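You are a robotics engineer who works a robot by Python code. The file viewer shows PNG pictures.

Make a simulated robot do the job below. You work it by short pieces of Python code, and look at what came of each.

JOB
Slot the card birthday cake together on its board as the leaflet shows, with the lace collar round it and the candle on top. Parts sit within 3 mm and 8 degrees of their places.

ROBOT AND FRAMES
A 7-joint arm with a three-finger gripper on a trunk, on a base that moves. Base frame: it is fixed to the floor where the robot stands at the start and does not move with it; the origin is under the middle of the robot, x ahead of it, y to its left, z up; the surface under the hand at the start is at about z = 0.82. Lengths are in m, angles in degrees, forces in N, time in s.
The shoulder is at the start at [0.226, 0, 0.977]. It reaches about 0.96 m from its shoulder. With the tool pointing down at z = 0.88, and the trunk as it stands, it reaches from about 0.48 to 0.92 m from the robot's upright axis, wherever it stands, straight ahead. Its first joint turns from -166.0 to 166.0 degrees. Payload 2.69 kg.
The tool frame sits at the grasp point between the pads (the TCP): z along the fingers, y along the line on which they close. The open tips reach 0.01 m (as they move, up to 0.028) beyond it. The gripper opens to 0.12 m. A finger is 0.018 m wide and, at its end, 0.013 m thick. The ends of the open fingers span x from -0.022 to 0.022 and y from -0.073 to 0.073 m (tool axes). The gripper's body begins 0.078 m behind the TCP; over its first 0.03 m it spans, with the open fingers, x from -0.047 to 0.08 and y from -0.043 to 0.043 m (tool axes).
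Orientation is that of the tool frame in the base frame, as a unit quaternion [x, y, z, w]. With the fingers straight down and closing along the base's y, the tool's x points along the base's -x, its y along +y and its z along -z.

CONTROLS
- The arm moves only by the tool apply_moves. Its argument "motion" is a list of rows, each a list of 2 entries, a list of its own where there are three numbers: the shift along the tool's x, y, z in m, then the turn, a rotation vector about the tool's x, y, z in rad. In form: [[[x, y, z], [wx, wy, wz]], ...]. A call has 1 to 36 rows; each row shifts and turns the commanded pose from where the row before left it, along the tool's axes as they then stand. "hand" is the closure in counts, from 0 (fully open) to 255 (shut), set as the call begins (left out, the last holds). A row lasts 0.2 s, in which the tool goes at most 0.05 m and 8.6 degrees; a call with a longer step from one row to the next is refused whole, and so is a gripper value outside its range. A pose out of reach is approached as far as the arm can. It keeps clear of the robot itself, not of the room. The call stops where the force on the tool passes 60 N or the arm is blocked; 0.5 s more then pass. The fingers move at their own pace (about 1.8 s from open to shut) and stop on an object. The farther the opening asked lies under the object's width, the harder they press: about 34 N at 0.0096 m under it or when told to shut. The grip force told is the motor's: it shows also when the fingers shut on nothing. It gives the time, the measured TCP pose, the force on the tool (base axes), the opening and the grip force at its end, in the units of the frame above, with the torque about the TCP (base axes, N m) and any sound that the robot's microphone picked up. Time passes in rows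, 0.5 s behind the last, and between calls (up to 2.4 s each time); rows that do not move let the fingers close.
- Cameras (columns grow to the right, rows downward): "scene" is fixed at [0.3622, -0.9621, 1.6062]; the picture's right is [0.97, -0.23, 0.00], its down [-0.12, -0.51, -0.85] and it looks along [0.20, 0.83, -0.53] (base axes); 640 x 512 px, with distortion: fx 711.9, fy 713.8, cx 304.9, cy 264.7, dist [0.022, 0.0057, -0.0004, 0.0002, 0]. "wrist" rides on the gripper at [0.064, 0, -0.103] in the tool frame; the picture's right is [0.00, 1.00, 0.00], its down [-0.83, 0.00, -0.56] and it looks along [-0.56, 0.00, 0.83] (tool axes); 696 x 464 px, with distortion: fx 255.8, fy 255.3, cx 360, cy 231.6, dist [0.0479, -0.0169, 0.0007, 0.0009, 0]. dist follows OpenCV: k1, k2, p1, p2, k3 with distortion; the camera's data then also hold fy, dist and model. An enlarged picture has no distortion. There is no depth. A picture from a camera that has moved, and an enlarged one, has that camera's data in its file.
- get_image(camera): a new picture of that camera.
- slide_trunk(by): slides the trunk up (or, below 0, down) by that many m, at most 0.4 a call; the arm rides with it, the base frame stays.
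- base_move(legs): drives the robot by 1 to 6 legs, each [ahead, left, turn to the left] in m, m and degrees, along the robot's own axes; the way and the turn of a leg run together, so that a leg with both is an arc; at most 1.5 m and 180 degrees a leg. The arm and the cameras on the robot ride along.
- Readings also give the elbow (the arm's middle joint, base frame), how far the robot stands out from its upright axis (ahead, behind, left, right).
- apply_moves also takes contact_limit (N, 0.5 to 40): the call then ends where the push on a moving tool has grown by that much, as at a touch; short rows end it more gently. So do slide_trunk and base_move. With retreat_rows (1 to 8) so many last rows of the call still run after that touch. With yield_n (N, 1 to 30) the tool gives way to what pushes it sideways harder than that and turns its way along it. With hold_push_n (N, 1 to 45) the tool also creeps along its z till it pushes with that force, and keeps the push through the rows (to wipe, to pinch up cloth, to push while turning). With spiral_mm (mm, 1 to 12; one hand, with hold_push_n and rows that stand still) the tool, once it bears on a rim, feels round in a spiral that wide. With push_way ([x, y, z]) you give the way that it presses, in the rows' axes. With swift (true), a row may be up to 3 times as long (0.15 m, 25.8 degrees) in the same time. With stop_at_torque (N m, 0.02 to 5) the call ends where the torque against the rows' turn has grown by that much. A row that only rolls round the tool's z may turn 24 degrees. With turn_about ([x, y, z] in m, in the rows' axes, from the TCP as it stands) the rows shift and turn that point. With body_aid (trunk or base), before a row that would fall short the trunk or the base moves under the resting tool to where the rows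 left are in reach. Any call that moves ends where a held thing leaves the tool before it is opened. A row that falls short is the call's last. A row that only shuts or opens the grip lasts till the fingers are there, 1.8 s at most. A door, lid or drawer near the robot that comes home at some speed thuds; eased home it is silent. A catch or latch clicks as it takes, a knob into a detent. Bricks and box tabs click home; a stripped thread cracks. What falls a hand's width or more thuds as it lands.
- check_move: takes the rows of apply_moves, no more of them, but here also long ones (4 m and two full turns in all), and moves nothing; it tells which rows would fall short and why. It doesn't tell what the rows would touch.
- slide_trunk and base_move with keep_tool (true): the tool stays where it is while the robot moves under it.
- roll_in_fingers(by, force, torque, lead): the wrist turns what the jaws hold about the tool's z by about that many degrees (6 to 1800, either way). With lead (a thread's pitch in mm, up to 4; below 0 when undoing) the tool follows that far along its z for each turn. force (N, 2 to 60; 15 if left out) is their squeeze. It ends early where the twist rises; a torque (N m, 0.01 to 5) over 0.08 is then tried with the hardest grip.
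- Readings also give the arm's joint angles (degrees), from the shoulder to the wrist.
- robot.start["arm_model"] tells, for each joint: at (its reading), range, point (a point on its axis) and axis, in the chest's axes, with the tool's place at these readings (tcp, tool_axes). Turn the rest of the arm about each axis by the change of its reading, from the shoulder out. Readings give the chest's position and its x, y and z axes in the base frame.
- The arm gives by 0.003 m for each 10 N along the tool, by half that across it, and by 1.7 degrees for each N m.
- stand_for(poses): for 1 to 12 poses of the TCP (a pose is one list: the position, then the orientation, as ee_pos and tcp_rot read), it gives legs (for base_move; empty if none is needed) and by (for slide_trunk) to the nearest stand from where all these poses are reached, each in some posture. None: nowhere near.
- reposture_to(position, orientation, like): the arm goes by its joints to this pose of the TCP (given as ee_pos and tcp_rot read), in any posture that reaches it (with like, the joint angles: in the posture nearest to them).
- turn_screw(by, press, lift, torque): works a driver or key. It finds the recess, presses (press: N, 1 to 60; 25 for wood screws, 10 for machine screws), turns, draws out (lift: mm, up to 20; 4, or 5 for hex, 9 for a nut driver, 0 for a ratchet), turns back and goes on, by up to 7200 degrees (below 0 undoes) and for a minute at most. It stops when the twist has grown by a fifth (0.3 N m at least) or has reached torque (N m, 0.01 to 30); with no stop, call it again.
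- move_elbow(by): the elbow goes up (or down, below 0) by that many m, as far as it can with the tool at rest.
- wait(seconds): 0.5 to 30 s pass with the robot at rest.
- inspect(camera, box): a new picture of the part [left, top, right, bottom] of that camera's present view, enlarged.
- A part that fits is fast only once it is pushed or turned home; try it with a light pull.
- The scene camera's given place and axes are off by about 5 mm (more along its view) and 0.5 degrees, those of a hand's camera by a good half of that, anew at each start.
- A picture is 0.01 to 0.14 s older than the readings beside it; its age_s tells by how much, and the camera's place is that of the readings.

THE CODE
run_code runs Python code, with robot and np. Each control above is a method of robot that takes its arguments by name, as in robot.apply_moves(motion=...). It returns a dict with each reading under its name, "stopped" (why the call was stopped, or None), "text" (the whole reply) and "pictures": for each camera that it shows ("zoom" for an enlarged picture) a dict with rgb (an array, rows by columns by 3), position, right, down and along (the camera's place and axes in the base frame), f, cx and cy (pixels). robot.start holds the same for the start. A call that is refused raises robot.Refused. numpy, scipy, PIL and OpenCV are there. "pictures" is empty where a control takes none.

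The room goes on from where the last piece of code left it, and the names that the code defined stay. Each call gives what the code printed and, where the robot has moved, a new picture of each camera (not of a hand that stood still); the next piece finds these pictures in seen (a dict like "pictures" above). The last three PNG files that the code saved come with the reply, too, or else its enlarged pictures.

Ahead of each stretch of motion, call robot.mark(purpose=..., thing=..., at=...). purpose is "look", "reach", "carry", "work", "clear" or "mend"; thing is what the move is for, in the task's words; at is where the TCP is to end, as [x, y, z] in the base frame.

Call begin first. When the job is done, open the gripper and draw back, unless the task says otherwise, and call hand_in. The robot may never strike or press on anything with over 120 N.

Request:
begin()

```text
The code runs in /workdir/runs/start0.
time_s: 0.0
ee_pos: [0.4816, -0.124, 1.0348]
tcp_rot: [0.0, 1.0, -0.001, 0.0]
contact_force: [-0.5, 0.7, -0.5]
moment: [-0.01, 0.0, -0.01]
finger_gap: 0.1201
grasp_force: 0.1
joint angles: [-40.9, 107.9, 46.8, 122.4, 48.7, 112.7, 82.8]
elbow: [0.4957, 0.204, 1.1126]
trunk travel left (down, up): [-0.554, 0.059]
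robot x, y, heading: [0.0019, -0.0015, 0.3]
stands out: [0.569, 0.306, 0.306, 0.306]
chest position: [0.1254, 0.0012, 0.9767]
chest axes: [[1.0, 0.0, 0.0], [0.0, 1.0, 0.0], [0.0, 0.0, 1.0]]
at 0 s; pictures: scene, wrist
```

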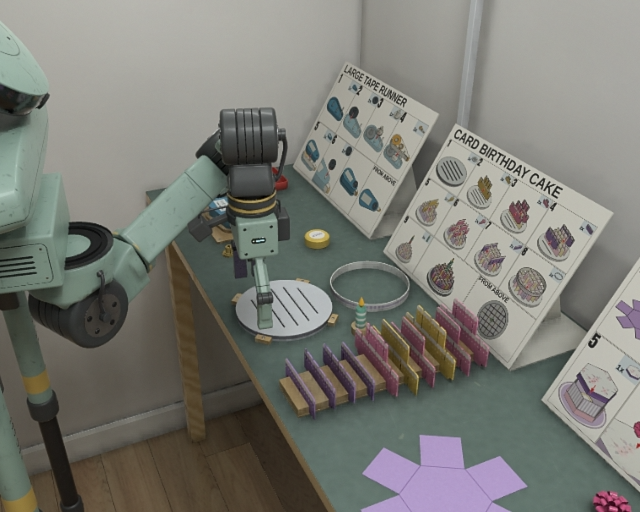

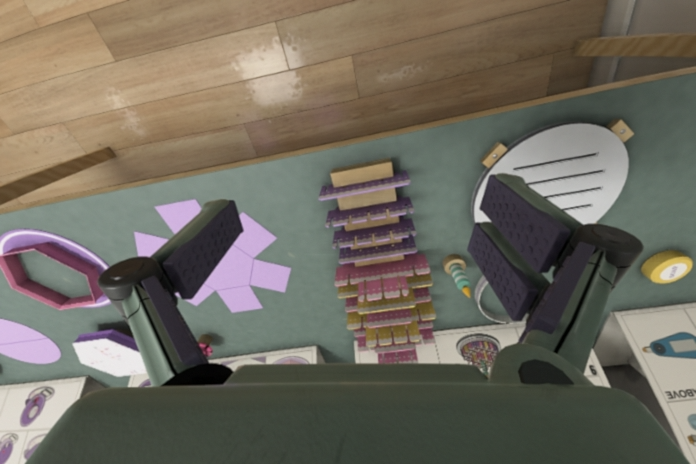

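```python
from PIL import Image
import cv2
print(robot.start.keys())
print(robot.start['arm_model'])
for k,v in robot.start['pictures'].items():
    print(k,{a:(b if a!='rgb' else b.shape) for a,b in v.items()})
r=robot.inspect(camera='scene',box=[380,110,620,370])
z=r['pictures']['zoom']; print({a:(b if a!='rgb' else b.shape) for a,b in z.items()}); print(r['text'])
r=robot.inspect(camera='scene',box=[270,280,500,430])
r=robot.inspect(camera='scene',box=[220,240,420,360])
```

```text
dict_keys(['stopped', 'text', 'time_s', 'ee_pos', 'tcp_rot', 'contact_force', 'moment', 'finger_gap', 'grasp_force', 'joint angles', 'elbow', 'trunk travel left (down, up)', 'robot x, y, heading', 'stands out', 'chest position', 'chest axes', 'pictures', 'arm_model'])
{'at': [-40.95, 107.91, 46.79, 122.36, 48.74, 112.68, 82.82], 'range': [[-164.0, 164.0], [-66.0, 124.0], [-147.0, 147.0], [2.0, 147.0], [-164.0, 164.0], [-115.0, 115.0], [-172.0, 172.0]], 'point': [[0.1, 0.0, 0.1], [0.1, 0.0, 0.0], [0.1776, 0.0673, 0.0332], [0.37, 0.2002, 0.1337], [0.3841, 0.1003, 0.1996], [0.3559, -0.1237, 0.294], [0.3559, -0.1238, 0.224]], 'axis': [[0.0, 0.0, -1.0], [0.6553, -0.7553, 0.0], [0.7187, 0.6236, 0.3075], [0.618, -0.3702, -0.6936], [-0.1155, -0.9154, 0.3857], [0.9921, -0.1251, 0.0], [0.0, -0.0001, -1.0]], 'slides': [False, False, False, False, False, False, False], 'tcp': [0.3559, -0.1238, 0.0586], 'tool_axes': [[-1.0, 0.0002, 0.0], [0.0002, 1.0, -0.0001], [0.0, -0.0001, -1.0]]}
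scene {'position': array([ 0.3622, -0.9621,  1.6062]), 'right': array([ 0.9731, -0.2303,  0.    ]), 'down': array([-0.1215, -0.5135, -0.8495]), 'along': array([ 0.1956,  0.8266, -0.5277]), 'f': 711.9, 'cx': 304.9, 'cy': 264.7, 'fy': 713.8, 'dist': array([ 0.022 ,  0.0057, -0.0004,  0.0002,  0.    ]), 'model': 'radial', 'age_s': 0.1, 'rgb': (512, 640, 3)}
wrist {'position': array([ 0.4161, -0.124 ,  1.1392]), 'right': array([-6.6e-03,  1.0e+00,  3.0e-04]), 'down': array([0.8305, 0.0053, 0.5569]), 'along': array([ 0.5569,  0.0038, -0.8305]), 'f': 255.8, 'cx': 360.0, 'cy': 231.6, 'fy': 255.3, 'dist': array([ 0.0479, -0.0169,  0.0007,  0.0009,  0.    ]), 'model': 'radial', 'age_s': 0.049, 'rgb': (464, 696, 3)}
{'position': array([ 0.3622, -0.9621,  1.6062]), 'right': array([ 0.9731, -0.2303,  0.    ]), 'down': array([-0.1215, -0.5135, -0.8495]), 'along': array([ 0.1956,  0.8266, -0.5277]), 'f': 1407.6, 'cx': -26.1, 'cy': 304.5, 'age_s': 0.1, 'rgb': (512, 640, 3)}
1.98 times; it has an f, cx and cy of its own
at 0 s; pictures: 002_zoom.png, 003_zoom.png, 004_zoom.png
```

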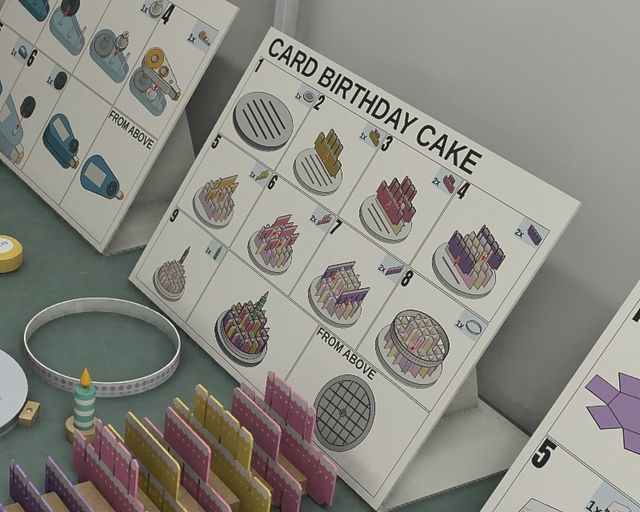

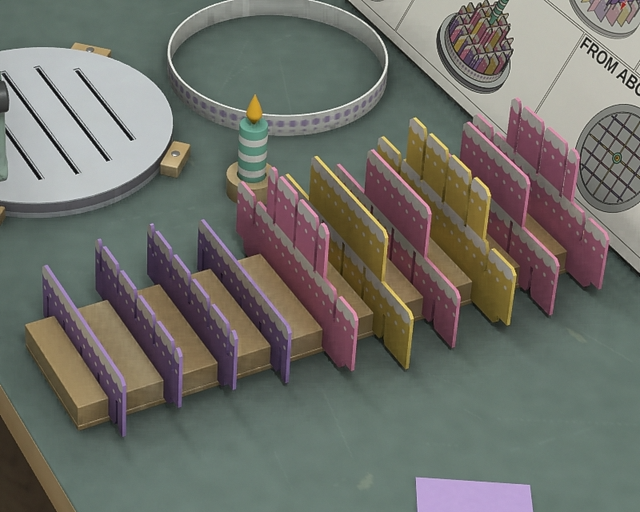

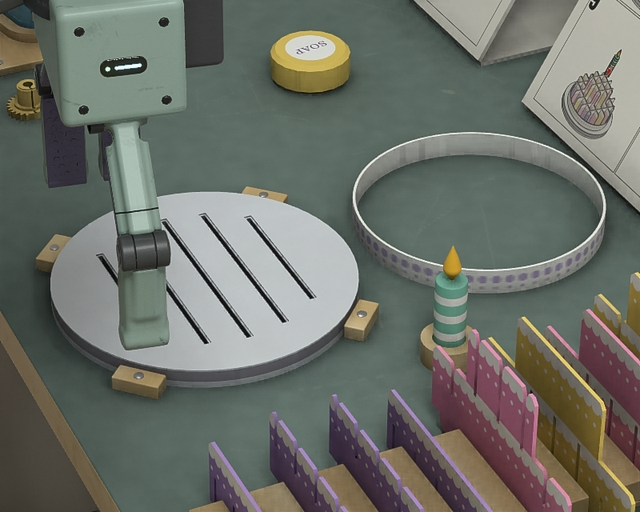

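```python
def zoom(cam,box):
    return robot.inspect(camera=cam,box=box)['pictures']['zoom']
a=zoom('scene',[425,135,535,223])
b=zoom('scene',[485,180,595,268])
c=zoom('scene',[400,180,510,268])
```

```text
at 0 s; pictures: 005_zoom.png, 006_zoom.png, 007_zoom.png
```

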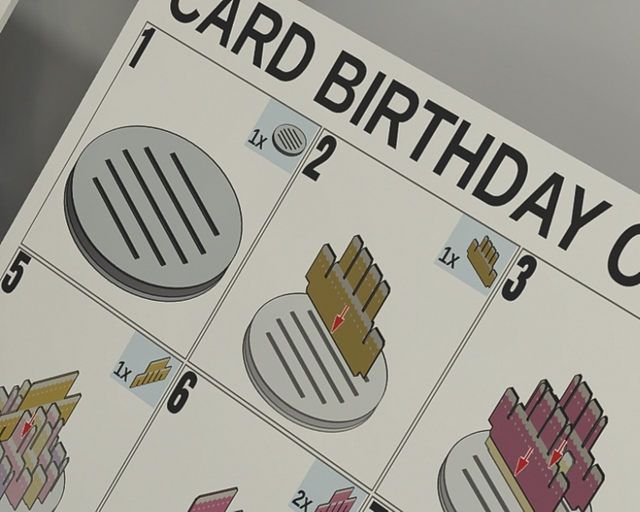

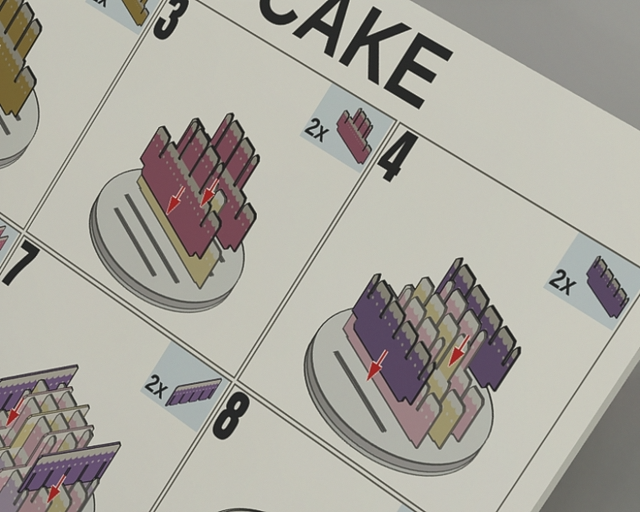

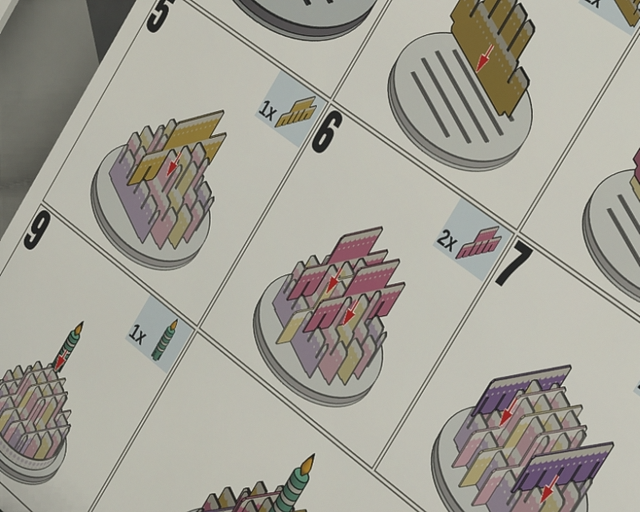

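```python
a=zoom('scene',[460,225,570,313])
b=zoom('scene',[380,220,490,308])
c=zoom('scene',[440,270,550,358])
```

```text
at 0 s; pictures: 008_zoom.png, 009_zoom.png, 010_zoom.png
```

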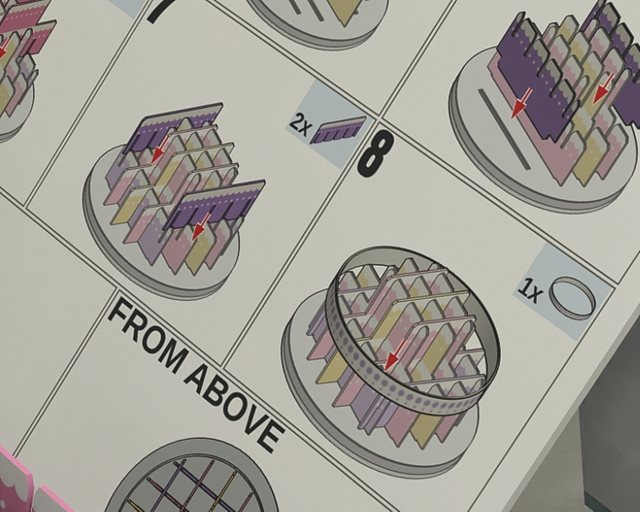

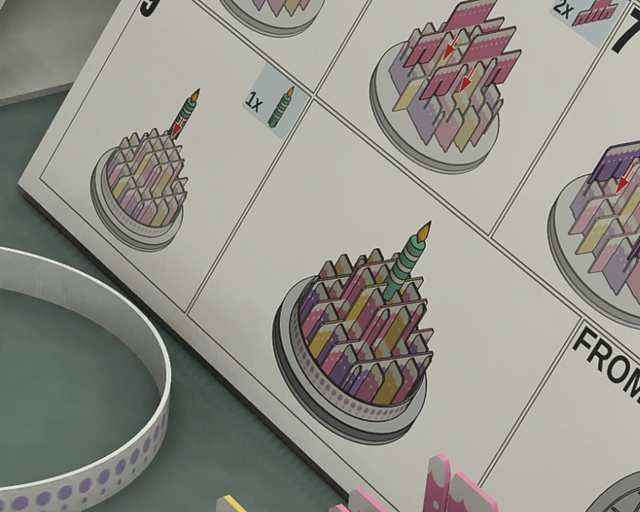

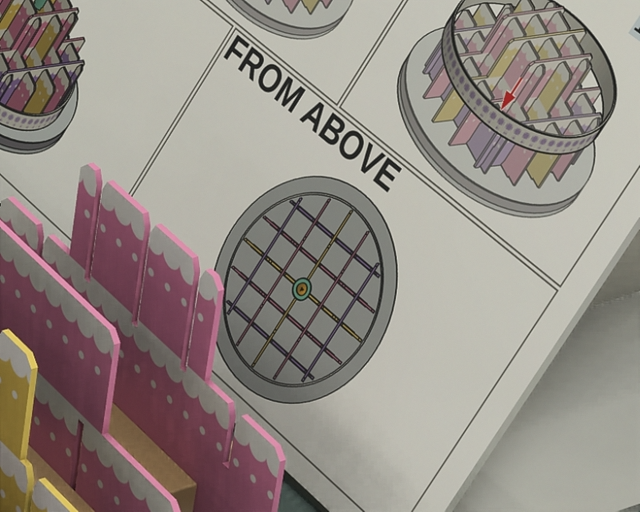

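```python
a=zoom('scene',[275,335,385,423])
b=zoom('scene',[345,310,455,398])
c=zoom('scene',[395,290,505,378])
```

```text
at 0 s; pictures: 011_zoom.png, 012_zoom.png, 013_zoom.png
```

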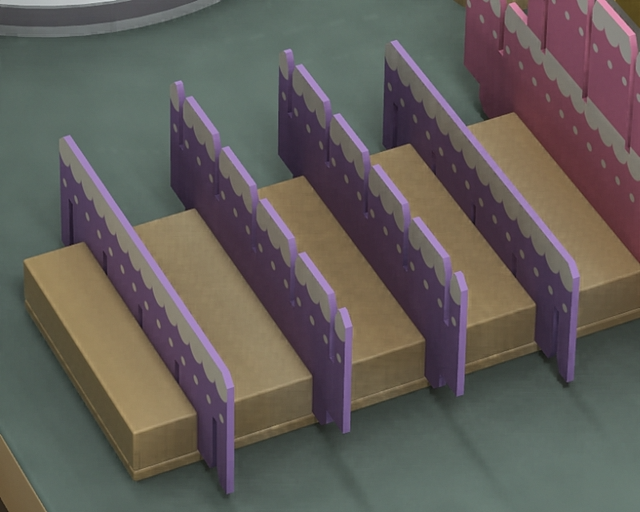

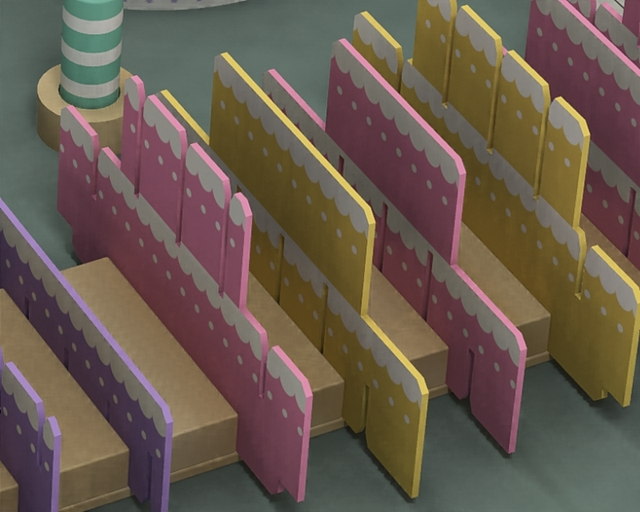

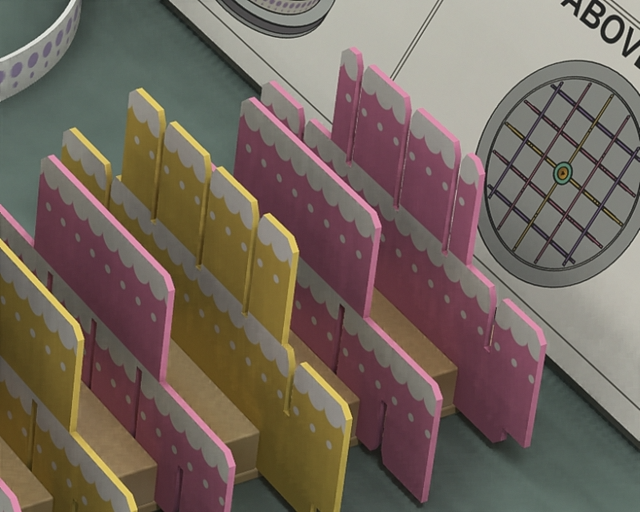

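```python
a=zoom('wrist',[290,150,460,270])
b=zoom('wrist',[300,245,480,370])
c=zoom('wrist',[450,100,660,240])
```

```text
at 0 s; pictures: 014_zoom.png, 015_zoom.png, 016_zoom.png
```

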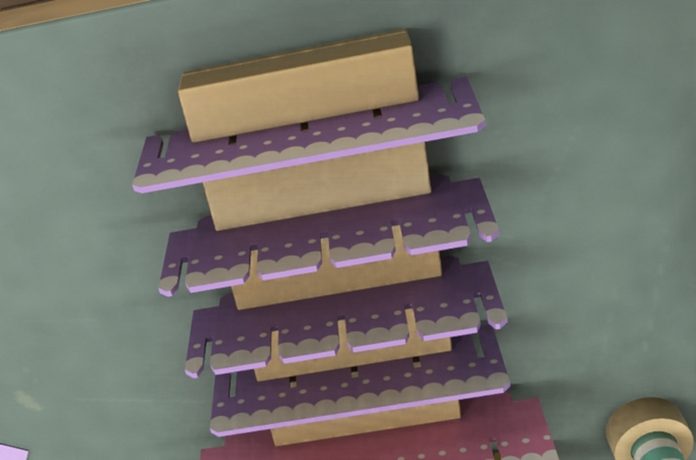

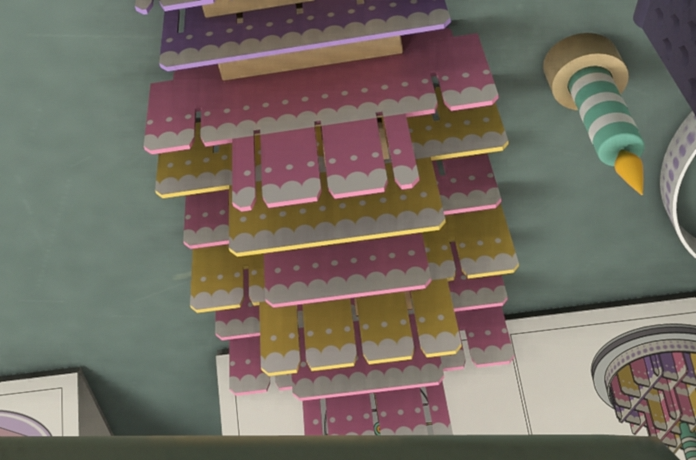

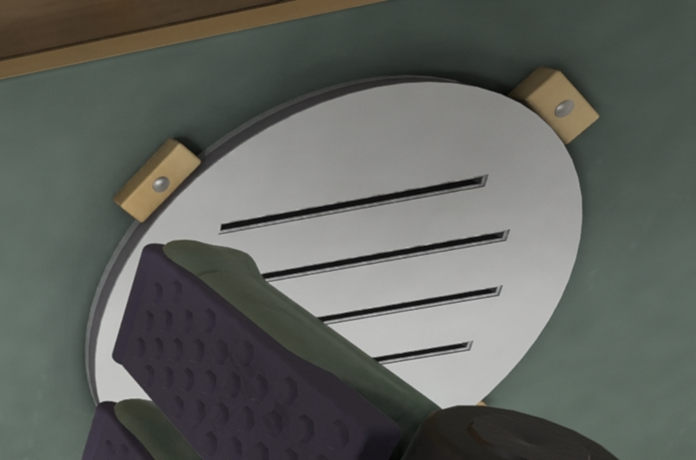

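```python
import time, pickle
from scipy.spatial.transform import Rotation as Rot
from scipy.optimize import least_squares
from scipy import ndimage as ndi
np.set_printoptions(precision=4,suppress=True,linewidth=160)
print({k:v for k,v in robot.start.items() if k not in('pictures','text','arm_model')})
def mosaic(cam,box,s=6):
    W,H=(640,512) if cam=='scene' else (696,464)
    b=robot.start['pictures'][cam]
    tw,th=W/s,H/s
    l,t,r,bt=box
    F=b['f']*s; CX=(b['cx']-l)*s; CY=(b['cy']-t)*s
    OW,OH=int((r-l)*s),int((bt-t)*s)
    acc=np.zeros((OH,OW,3),np.float32); wt=np.zeros((OH,OW),np.float32)
    nx=max(1,int(np.ceil((r-l-tw)/(tw*0.88)))+1); ny=max(1,int(np.ceil((bt-t-th)/(th*0.88)))+1)
    for x0 in np.linspace(l,max(l,r-tw),nx):
        for y0 in np.linspace(t,max(t,bt-th),ny):
            bx=[int(round(x0)),int(round(y0)),min(W,int(round(x0+tw))),min(H,int(round(y0+th)))]
            z=zoom(cam,bx)
            k=F/z['f']
            M=np.array([[k,0,CX-k*z['cx']],[0,k,CY-k*z['cy']]])
            h,w=z['rgb'].shape[:2]
            ww=np.outer(np.minimum(np.arange(h),np.arange(h)[::-1]).clip(0,20),np.minimum(np.arange(w),np.arange(w)[::-1]).clip(0,20)).astype(np.float32)
            wi=cv2.warpAffine(ww,M,(OW,OH),flags=cv2.INTER_LINEAR)
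            acc+=cv2.warpAffine(z['rgb'].astype(np.float32),M,(OW,OH),flags=cv2.INTER_CUBIC,borderMode=cv2.BORDER_REPLICATE)*wi[...,None]; wt+=wi
    img=(acc/np.maximum(wt,1e-6)[...,None]).clip(0,255).astype(np.uint8)
    return dict(cam=cam,rgb=img,f=F,cx=CX,cy=CY,position=np.array(z['position']),R=np.array([z['right'],z['down'],z['along']]).T,box=box,s=s)
def save(img,name):
    Image.fromarray(img).save(name)
t0=time.time()
S0=mosaic('scene',[225,250,500,430])
print(time.time()-t0)
W0=mosaic('wrist',[300,105,645,370])
print(time.time()-t0, W0['position'],W0['R'])
save(S0['rgb'],'S0.png'); save(W0['rgb'],'W0.png')
```

```text
{'stopped': None, 'time_s': 0.0, 'ee_pos': [0.4816, -0.124, 1.0348], 'tcp_rot': [0.0, 1.0, -0.001, 0.0], 'contact_force': [-0.5, 0.7, -0.5], 'moment': [-0.01, 0.0, -0.01], 'finger_gap': 0.1201, 'grasp_force': 0.1, 'joint angles': [-40.9, 107.9, 46.8, 122.4, 48.7, 112.7, 82.8], 'elbow': [0.4957, 0.204, 1.1126], 'trunk travel left (down, up)': [-0.554, 0.059], 'robot x, y, heading': [0.0019, -0.0015, 0.3], 'stands out': [0.569, 0.306, 0.306, 0.306], 'chest position': [0.1254, 0.0012, 0.9767], 'chest axes': [[1.0, 0.0, 0.0], [0.0, 1.0, 0.0], [0.0, 0.0, 1.0]]}
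8.745240449905396
25.975172758102417 [ 0.4161 -0.124   1.1392] [[-0.0066  0.8305  0.5569]
 [ 1.      0.0053  0.0038]
 [ 0.0003  0.5569 -0.8305]]
at 0 s; pictures: S0.png
```

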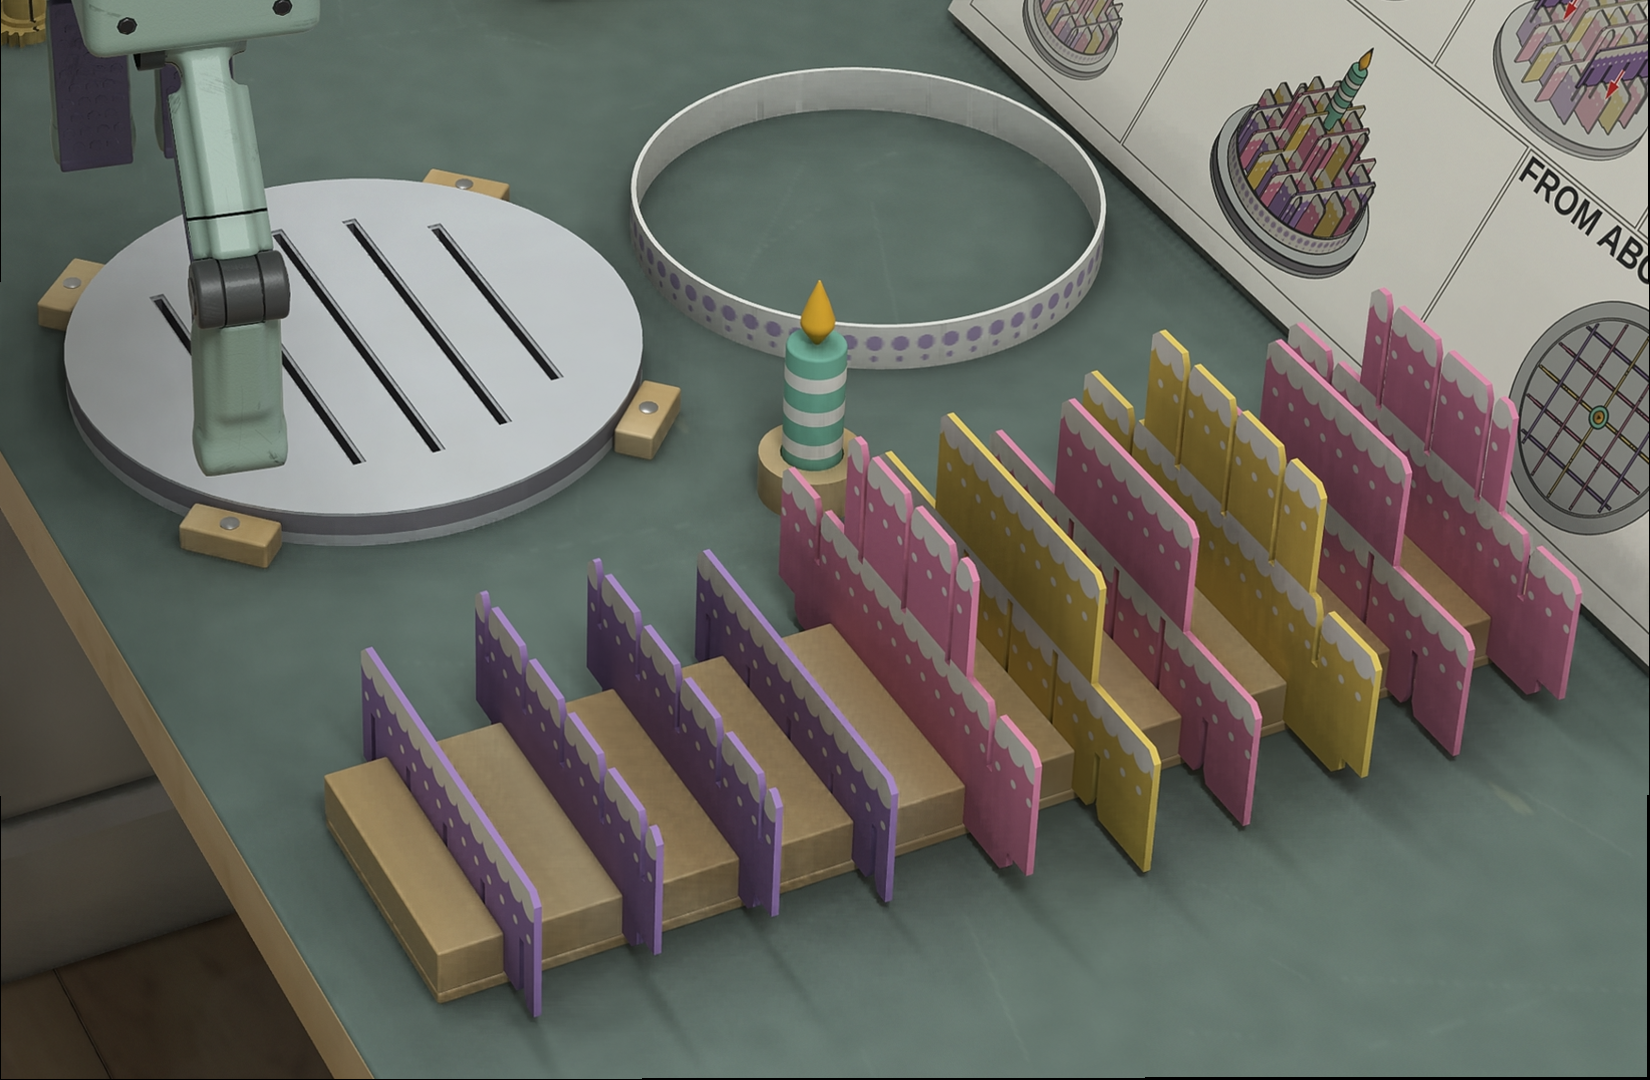

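View /workdir/runs/start0/W0.png

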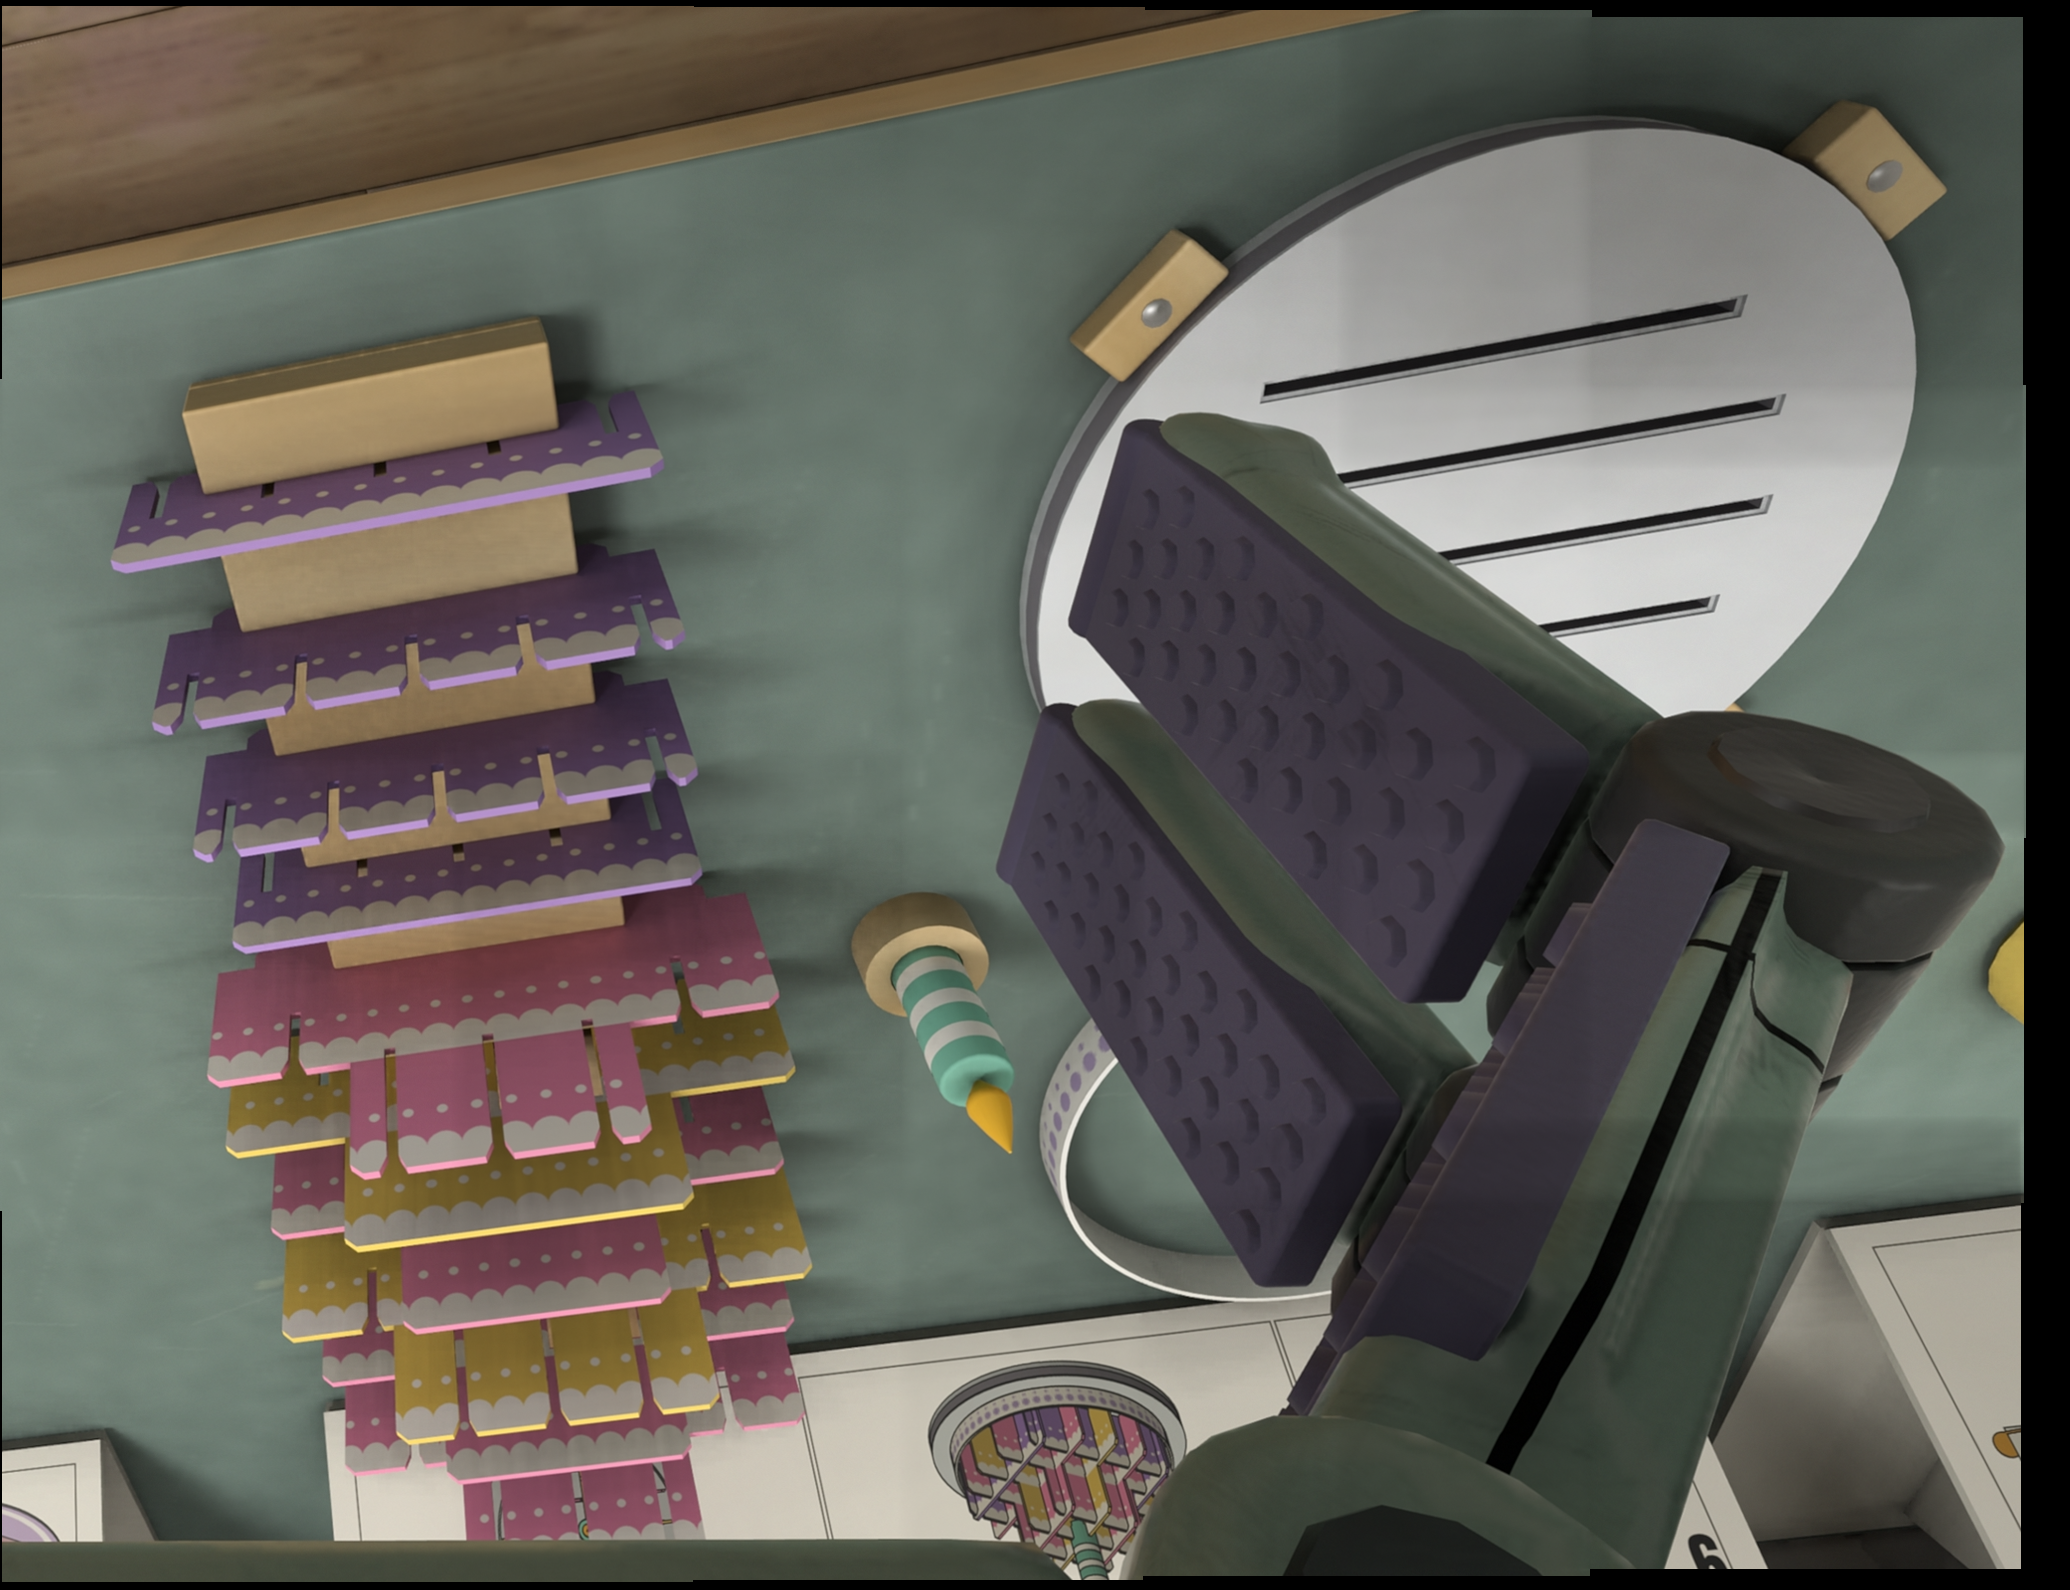

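```python
def ortho(R):
    u,_,vt=np.linalg.svd(R); return u@vt
for V in (S0,W0): V['R']=ortho(V['R'])
def campose(V):
    return V.get('p',V['position']),V.get('Rc',V['R'])
def ray(V,uv):
    p,R=campose(V); uv=np.array(uv,float)
    d=R@np.array([(uv[0]-V['cx'])/V['f'],(uv[1]-V['cy'])/V['f'],1]); return p,d/np.linalg.norm(d)
def proj(V,P,pose=None):
    p,R=campose(V) if pose is None else pose
    q=(np.asarray(P,float)-p)@R
    return np.stack([q[...,0]/q[...,2]*V['f']+V['cx'],q[...,1]/q[...,2]*V['f']+V['cy']],-1)
def tri(obs):
    A=np.zeros((3,3));b=np.zeros(3);rs=[ray(V,uv) for V,uv in obs]
    for p,d in rs:
        M=np.eye(3)-np.outer(d,d);A+=M;b+=M@p
    X=np.linalg.solve(A,b)
    return X,[round(1e3*np.linalg.norm(np.cross(X-p,d)),2) for p,d in rs]
def onplane(V,uv,n,c):
    p,d=ray(V,uv); n=np.array(n,float); return p+d*(c-n@p)/(n@d)
def onz(V,uv,z): return onplane(V,uv,[0,0,1],z)
cor={'screw a':((229,523),(1156,313)),'screw b':((72,283),(1884,176)),'flame':((820,280),(1011,1153)),
'rack top+':((325,776),(547,342)),'rack top-':((439,955),(183,414)),'rack bot-':((440,1003),(190,384)),
'g1+':((158,296),(1743,305)),'g5+':((436,226),(1716,602)),'g4+':((350,220),(1768,503)),'c1+':((368,648),(650,473)),'c1-':((532,889),(122,568)),'c8+':((1163,331),(712,1408)),'c8-':((1318,478),(406,1441)),
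'c6+':((951,414),(684,1206)),'c6-':((1096,571),(357,1248)),'c4+':((707,550),(690,880)),'c4-':((888,776),(245,949)),'c7+':((1073,400),(661,1301)),'c7-':((1189,519),(414,1331)),'c9+':((1279,341),(682,1457)),'c9-':((1403,453),(456,1480))}
for k,(a,b) in cor.items(): print(k,*tri([(S0,a),(W0,b)]))
```

```text
screw a [0.5203 0.045  0.8195] [np.float64(3.59), np.float64(3.59)]
screw b [0.4933 0.1858 0.8166] [np.float64(4.5), np.float64(4.5)]
flame [0.7021 0.0363 0.8849] [np.float64(1.72), np.float64(1.72)]
rack top+ [ 0.5236 -0.0843  0.8294] [np.float64(3.24), np.float64(3.24)]
rack top- [ 0.5388 -0.1602  0.8302] [np.float64(2.7), np.float64(2.7)]
rack bot- [ 0.5387 -0.1602  0.8132] [np.float64(2.95), np.float64(2.95)]
g1+ [0.5197 0.1719 0.8159] [np.float64(4.42), np.float64(4.42)]
g5+ [0.6317 0.2747 0.7512] [np.float64(11.55), np.float64(11.55)]
g4+ [0.5933 0.2517 0.7737] [np.float64(13.71), np.float64(13.71)]
c1+ [ 0.5407 -0.0651  0.8557] [np.float64(2.81), np.float64(2.81)]
c1- [ 0.5609 -0.1712  0.8579] [np.float64(2.6), np.float64(2.6)]
c8+ [ 0.7851 -0.0279  0.8978] [np.float64(0.85), np.float64(0.85)]
c8- [ 0.7982 -0.1083  0.9005] [np.float64(1.99), np.float64(1.99)]
c6+ [ 0.7163 -0.0421  0.8893] [np.float64(1.54), np.float64(1.54)]
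c6- [ 0.7298 -0.122   0.8918] [np.float64(1.78), np.float64(1.78)]
c4+ [ 0.6444 -0.0432  0.8537] [np.float64(2.56), np.float64(2.56)]
c4- [ 0.6637 -0.1496  0.8565] [np.float64(2.17), np.float64(2.17)]
c7+ [ 0.7524 -0.0436  0.8894] [np.float64(1.31), np.float64(1.31)]
c7- [ 0.7621 -0.107   0.8922] [np.float64(1.79), np.float64(1.79)]
c9+ [ 0.8207 -0.03    0.8898] [np.float64(0.95), np.float64(0.95)]
c9- [ 0.8309 -0.093   0.8921] [np.float64(2.15), np.float64(2.15)]
at 0 s; pictures: none, as the robot has not moved
```

```python
b=robot.start['pictures']['scene']
SF=dict(f=b['f'],cx=b['cx'],cy=b['cy'],position=b['position'],R=S0['R'])
def und(uv,b=b):
    K=np.array([[b['f'],0,b['cx']],[0,b['fy'],b['cy']],[0,0,1]])
    n=cv2.undistortPoints(np.array([[uv]],float),K,np.array(b['dist']))[0,0]
    return (n[0]*b['f']+b['cx'],n[1]*b['f']+b['cy'])
A=onz(SF,und((384,250)),0.812);B=onz(SF,und((510,368)),0.812);print('leaflet foot',A,B)
d=(B-A)/np.linalg.norm(B-A)
print('leaflet top',onplane(SF,und((612,212)),d,d@B),onplane(SF,und((455,124)),d,d@A))
print('ring',[onz(S0,p,0.826) for p in [(632,190),(1105,205),(860,68),(875,326)]])
print('board',[onz(S0,p,0.82) for p in [(65,345),(643,340),(370,179),(350,514)]])
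print('candle',onz(S0,(815,350),0.868))

def Ryaw(deg): return Rot.from_euler('z',deg,degrees=True)*Rot.from_quat([0,1,0,0])
CMD={'p':np.array(robot.start['ee_pos']),'R':Rot.from_quat([0,1,0,0])}
LOG=[]
def rows_from(poses,start=None):
    p,R=(CMD['p'],CMD['R']) if start is None else start
    rows=[]
    for q,Q in poses:
        rows.append([[float(x) for x in R.inv().apply(q-p)],[float(x) for x in (R.inv()*Q).as_rotvec()]]); p,R=q,Q
    return rows
for name,p,yaw in [('c8',[0.792,-0.068,0.955],100.5),('c10',[0.861,-0.055,0.905],100.5),('c1',[0.551,-0.118,0.87],100.5),('A',[0.578,0.14,0.9],100.5),('A1',[0.528,0.13,0.87],100.5),('B',[0.578,0.14,0.88],10.5),('ring',[0.68,0.16,0.84],100.5)]:
    r=robot.check_move(motion=rows_from([(np.array(p),Ryaw(yaw))])); print(name,r['text'])
```

```text
leaflet foot [0.8389 0.3013 0.812 ] [ 0.9212 -0.124   0.812 ]
leaflet top [ 1.0665 -0.0959  1.0796] [0.9856 0.3297 1.0763]
ring [array([0.6861, 0.1858, 0.826 ]), array([0.8364, 0.1409, 0.826 ]), array([0.7837, 0.2425, 0.826 ]), array([0.7408, 0.0918, 0.826 ])]
board [array([0.4898, 0.1492, 0.82  ]), array([0.6694, 0.1096, 0.82  ]), array([0.6044, 0.2215, 0.82  ]), array([0.56  , 0.0424, 0.82  ])]
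candle [0.6992 0.0273 0.868 ]
c8 every row is in reach
c10 every row is in reach
c1 every row is in reach
A every row is in reach
A1 every row is in reach
B every row is in reach
ring every row is in reach
at 0 s; pictures: scene, wrist
```

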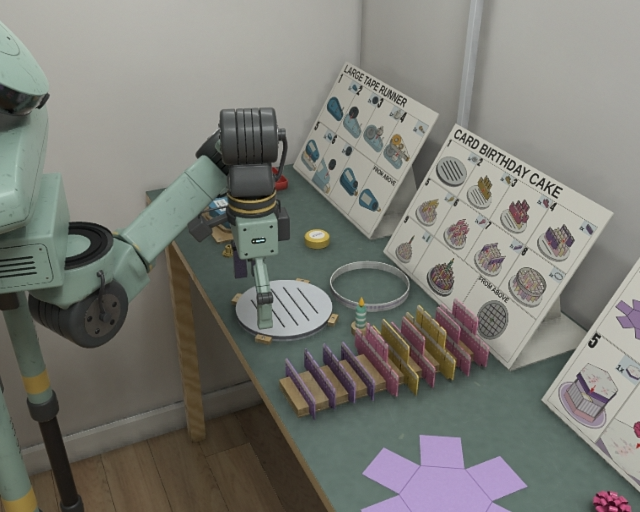

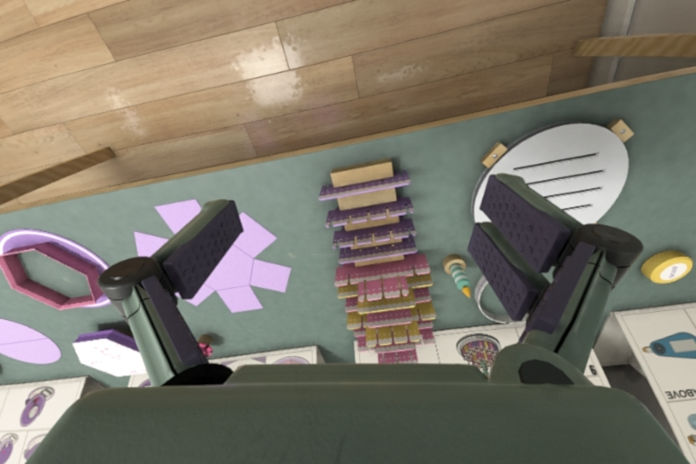

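```python
L=mosaic('scene',[380,215,560,350])
def crop(V,box,k=3,name=None,grid=None):
    img=V['rgb'] if isinstance(V,dict) else V
    l,t,r,b=[int(x) for x in box]
    o=cv2.resize(img[t:b,l:r],None,fx=k,fy=k,interpolation=cv2.INTER_CUBIC)
    if name: save(o,name)
    return o
# rectify leaflet
def toL(uv):
    u,v=und(uv); return [(u-380)*6,(v-215)*6]
src=np.float32([toL((455,124)),toL((612,212)),toL((510,368)),toL((384,250))])
Wd,Hd=2400,1950
Hm=cv2.getPerspectiveTransform(src,np.float32([[0,0],[Wd,0],[Wd,Hd],[0,Hd]]))
rect=cv2.warpPerspective(L['rgb'],Hm,(Wd,Hd),flags=cv2.INTER_CUBIC)
save(rect[1300:1950,0:2400],'leaf.png')
crop(L,[140,40,340,200],5,'leaf2.png')
```

```text
at 0 s; pictures: leaf2.png
```

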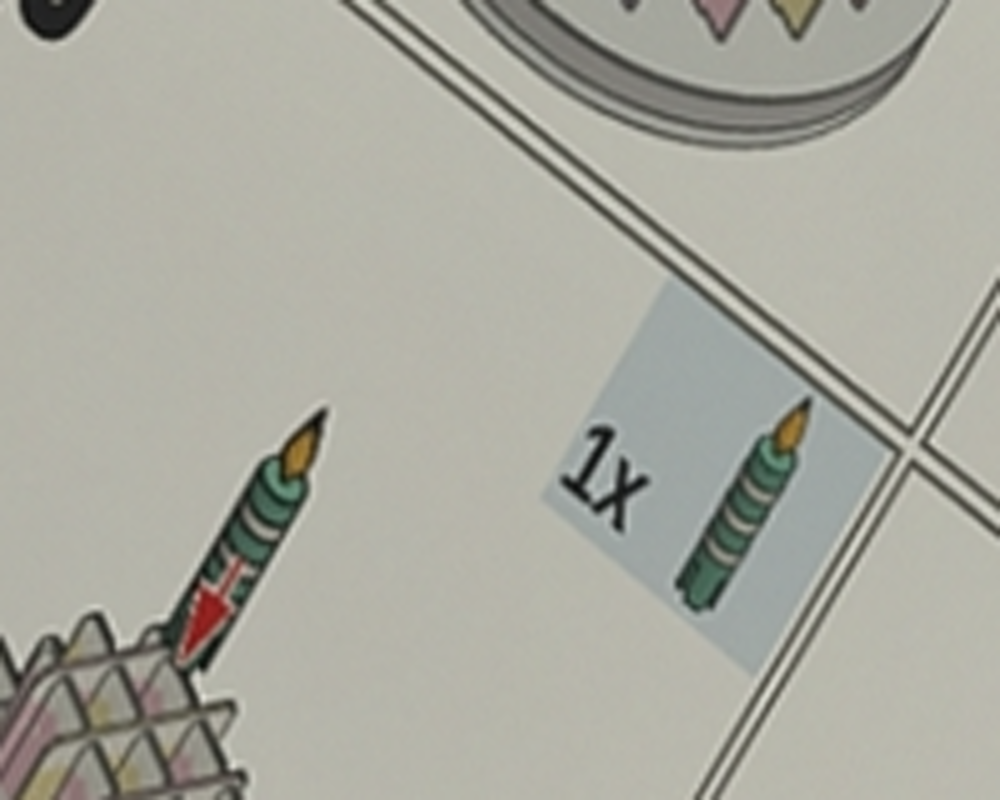

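```python
def shot(cam,box,s=6):
    V=mosaic(cam,box,s); V['R']=ortho(V['R']); V['cmd']=(CMD['p'].copy(),CMD['R']); V['read']=dict(LAST); return V
LAST={k:v for k,v in robot.start.items() if k not in('pictures','arm_model')}
W0f=shot('wrist',[85,150,330,380]); G0=shot('scene',[205,160,312,345])
W0['cmd']=W0f['cmd'];W0['read']=W0f['read'];S0['cmd']=W0f['cmd'];S0['read']=W0f['read']

def smooth(n):
    t=np.arange(1,n+1)/n; return (1-np.cos(np.pi*t))/2
def bez(P,s):
    P=[np.array(p,float) for p in P]
    while len(P)>1: P=[a*(1-s)+b*s for a,b in zip(P[:-1],P[1:])]
    return P[0]
def slerp(Ra,Rb,s): return Ra*Rot.from_rotvec((Ra.inv()*Rb).as_rotvec()*s)
def report(r):
    LAST.clear(); LAST.update({k:v for k,v in r.items() if k!='pictures'})
    LOG.append((CMD['p'].copy(),CMD['R'],dict(LAST)))
    Rm=Rot.from_quat(r['tcp_rot'])
    print('t',r['time_s'],'stop:',r['stopped'],'| ee',r['ee_pos'],'ee-cmd mm',np.round(1e3*(np.array(r['ee_pos'])-CMD['p']),2),'rot err(tool)',np.round(np.degrees((CMD['R'].inv()*Rm).as_rotvec()),2),'| F',r['contact_force'],'M',r['moment'],'gap',r['finger_gap'],'grip',r['grasp_force'])
def run(poses,**kw):
    r=robot.apply_moves(motion=rows_from(poses),**kw)
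    if r['stopped'] is None: CMD['p'],CMD['R']=np.array(poses[-1][0]),poses[-1][1]
    else: CMD['p']=np.array(r['ee_pos'])
    report(r); return r
p0=CMD['p'];p1=np.array([0.7915,-0.068,0.955]);R1=Ryaw(100.5)
poses=[(bez([p0,p1+[0,0,0.05],p1],1-(1-s)**0.6),slerp(CMD['R'],R1,s)) for s in smooth(19)]
print(max(np.linalg.norm(r[0]) for r in rows_from(poses)),max(np.degrees(np.linalg.norm(r[1])) for r in rows_from(poses)))
robot.mark(purpose='reach',thing='yellow slot-up card',at=[0.7915,-0.068,0.912])
r=run(poses,hand=217); print(r['text'])
```

```text
0.02795230795003586 8.299224219969402
t 4.2 stop: None | ee [0.7927, -0.0665, 0.9569] ee-cmd mm [1.2 1.5 1.9] rot err(tool) [-0.25  0.06 -0.05] | F [-1.2, 0.1, 0.0] M [-0.03, -0.02, -0.02] gap 0.0177 grip 0.0
time_s: 4.2
ee_pos: [0.7927, -0.0665, 0.9569]
tcp_rot: [0.769, -0.639, -0.001, 0.002]
contact_force: [-1.2, 0.1, 0.0]
moment: [-0.03, -0.02, -0.02]
finger_gap: 0.0177
grasp_force: 0.0
joint angles: [-34.3, 112.4, 84.7, 76.4, 69.0, 100.1, 34.5]
elbow: [0.5184, 0.1573, 1.1175]
joints allow a turn about the tool's z of: [140.0, -210.0]
trunk travel left (down, up): [-0.554, 0.059]
robot x, y, heading: [0.0019, -0.0015, 0.3]
stands out: [0.844, 0.306, 0.306, 0.306]
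chest position: [0.1265, -0.0001, 0.9775]
chest axes: [[1.0, 0.0, -0.0002], [0.0, 1.0, -0.0001], [0.0002, 0.0001, 1.0]]
at 4 s; pictures: scene, wrist, 069_zoom.png, 070_zoom.png, 071_zoom.png
```

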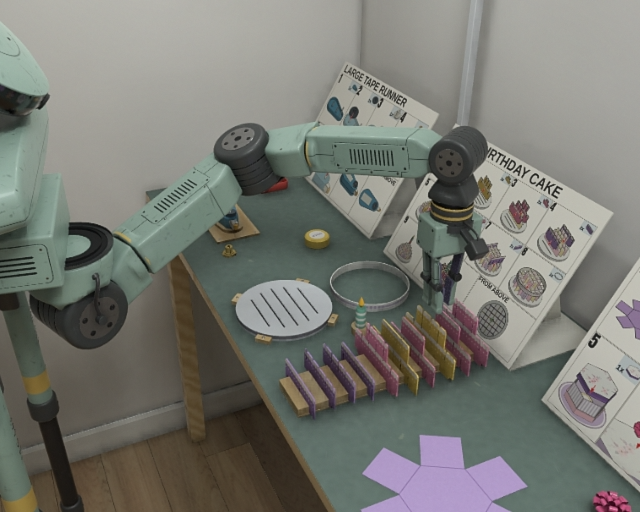

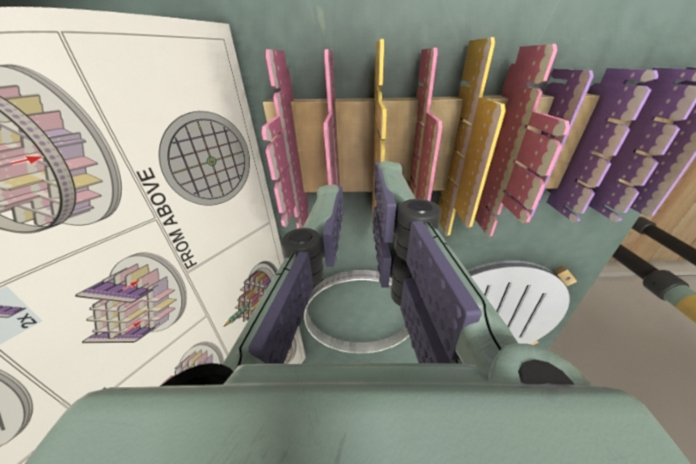

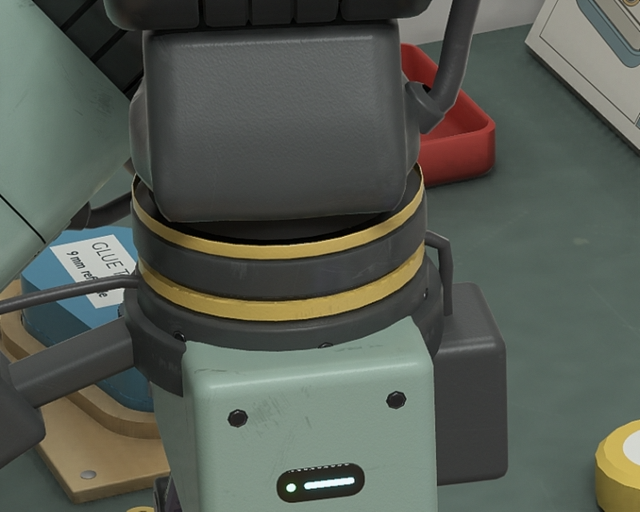

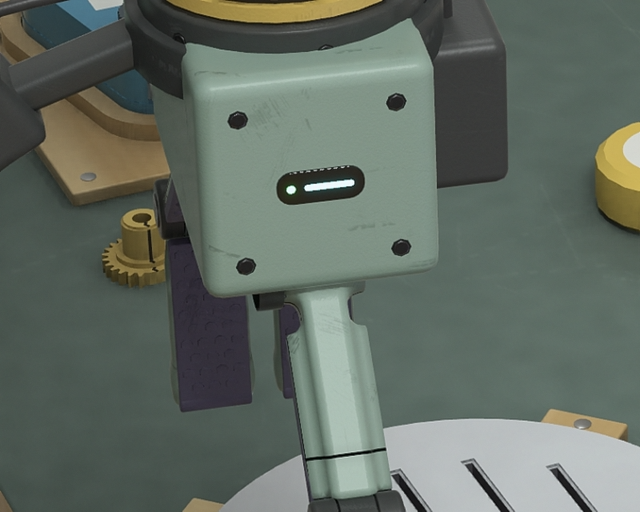

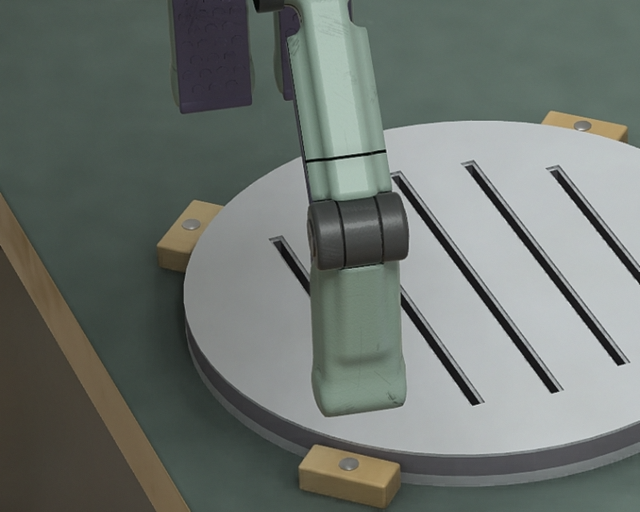

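```python
W1=shot('wrist',[250,25,696,360]); S1=shot('scene',[225,195,505,430])
def camtool(V):
    Rm=Rot.from_quat(V['read']['tcp_rot']); 
    return Rm.inv().apply(V['position']-np.array(V['read']['ee_pos'])),(Rm.inv().as_matrix()@V['R']).T
print(camtool(W0));print(camtool(W1))
save(S1['rgb'],'S1.png'); save(W1['rgb'],'W1.png')
```

```text
(array([ 0.0655, -0.0002, -0.1044]), array([[ 0.0066,  1.    , -0.0023],
       [-0.8305,  0.0042, -0.5569],
       [-0.5569,  0.0055,  0.8305]]))
(array([ 0.0654,  0.0007, -0.1014]), array([[ 0.0061,  1.    ,  0.001 ],
       [-0.83  ,  0.0057, -0.5578],
       [-0.5578,  0.0026,  0.83  ]]))
at 4 s; pictures: S1.png
```

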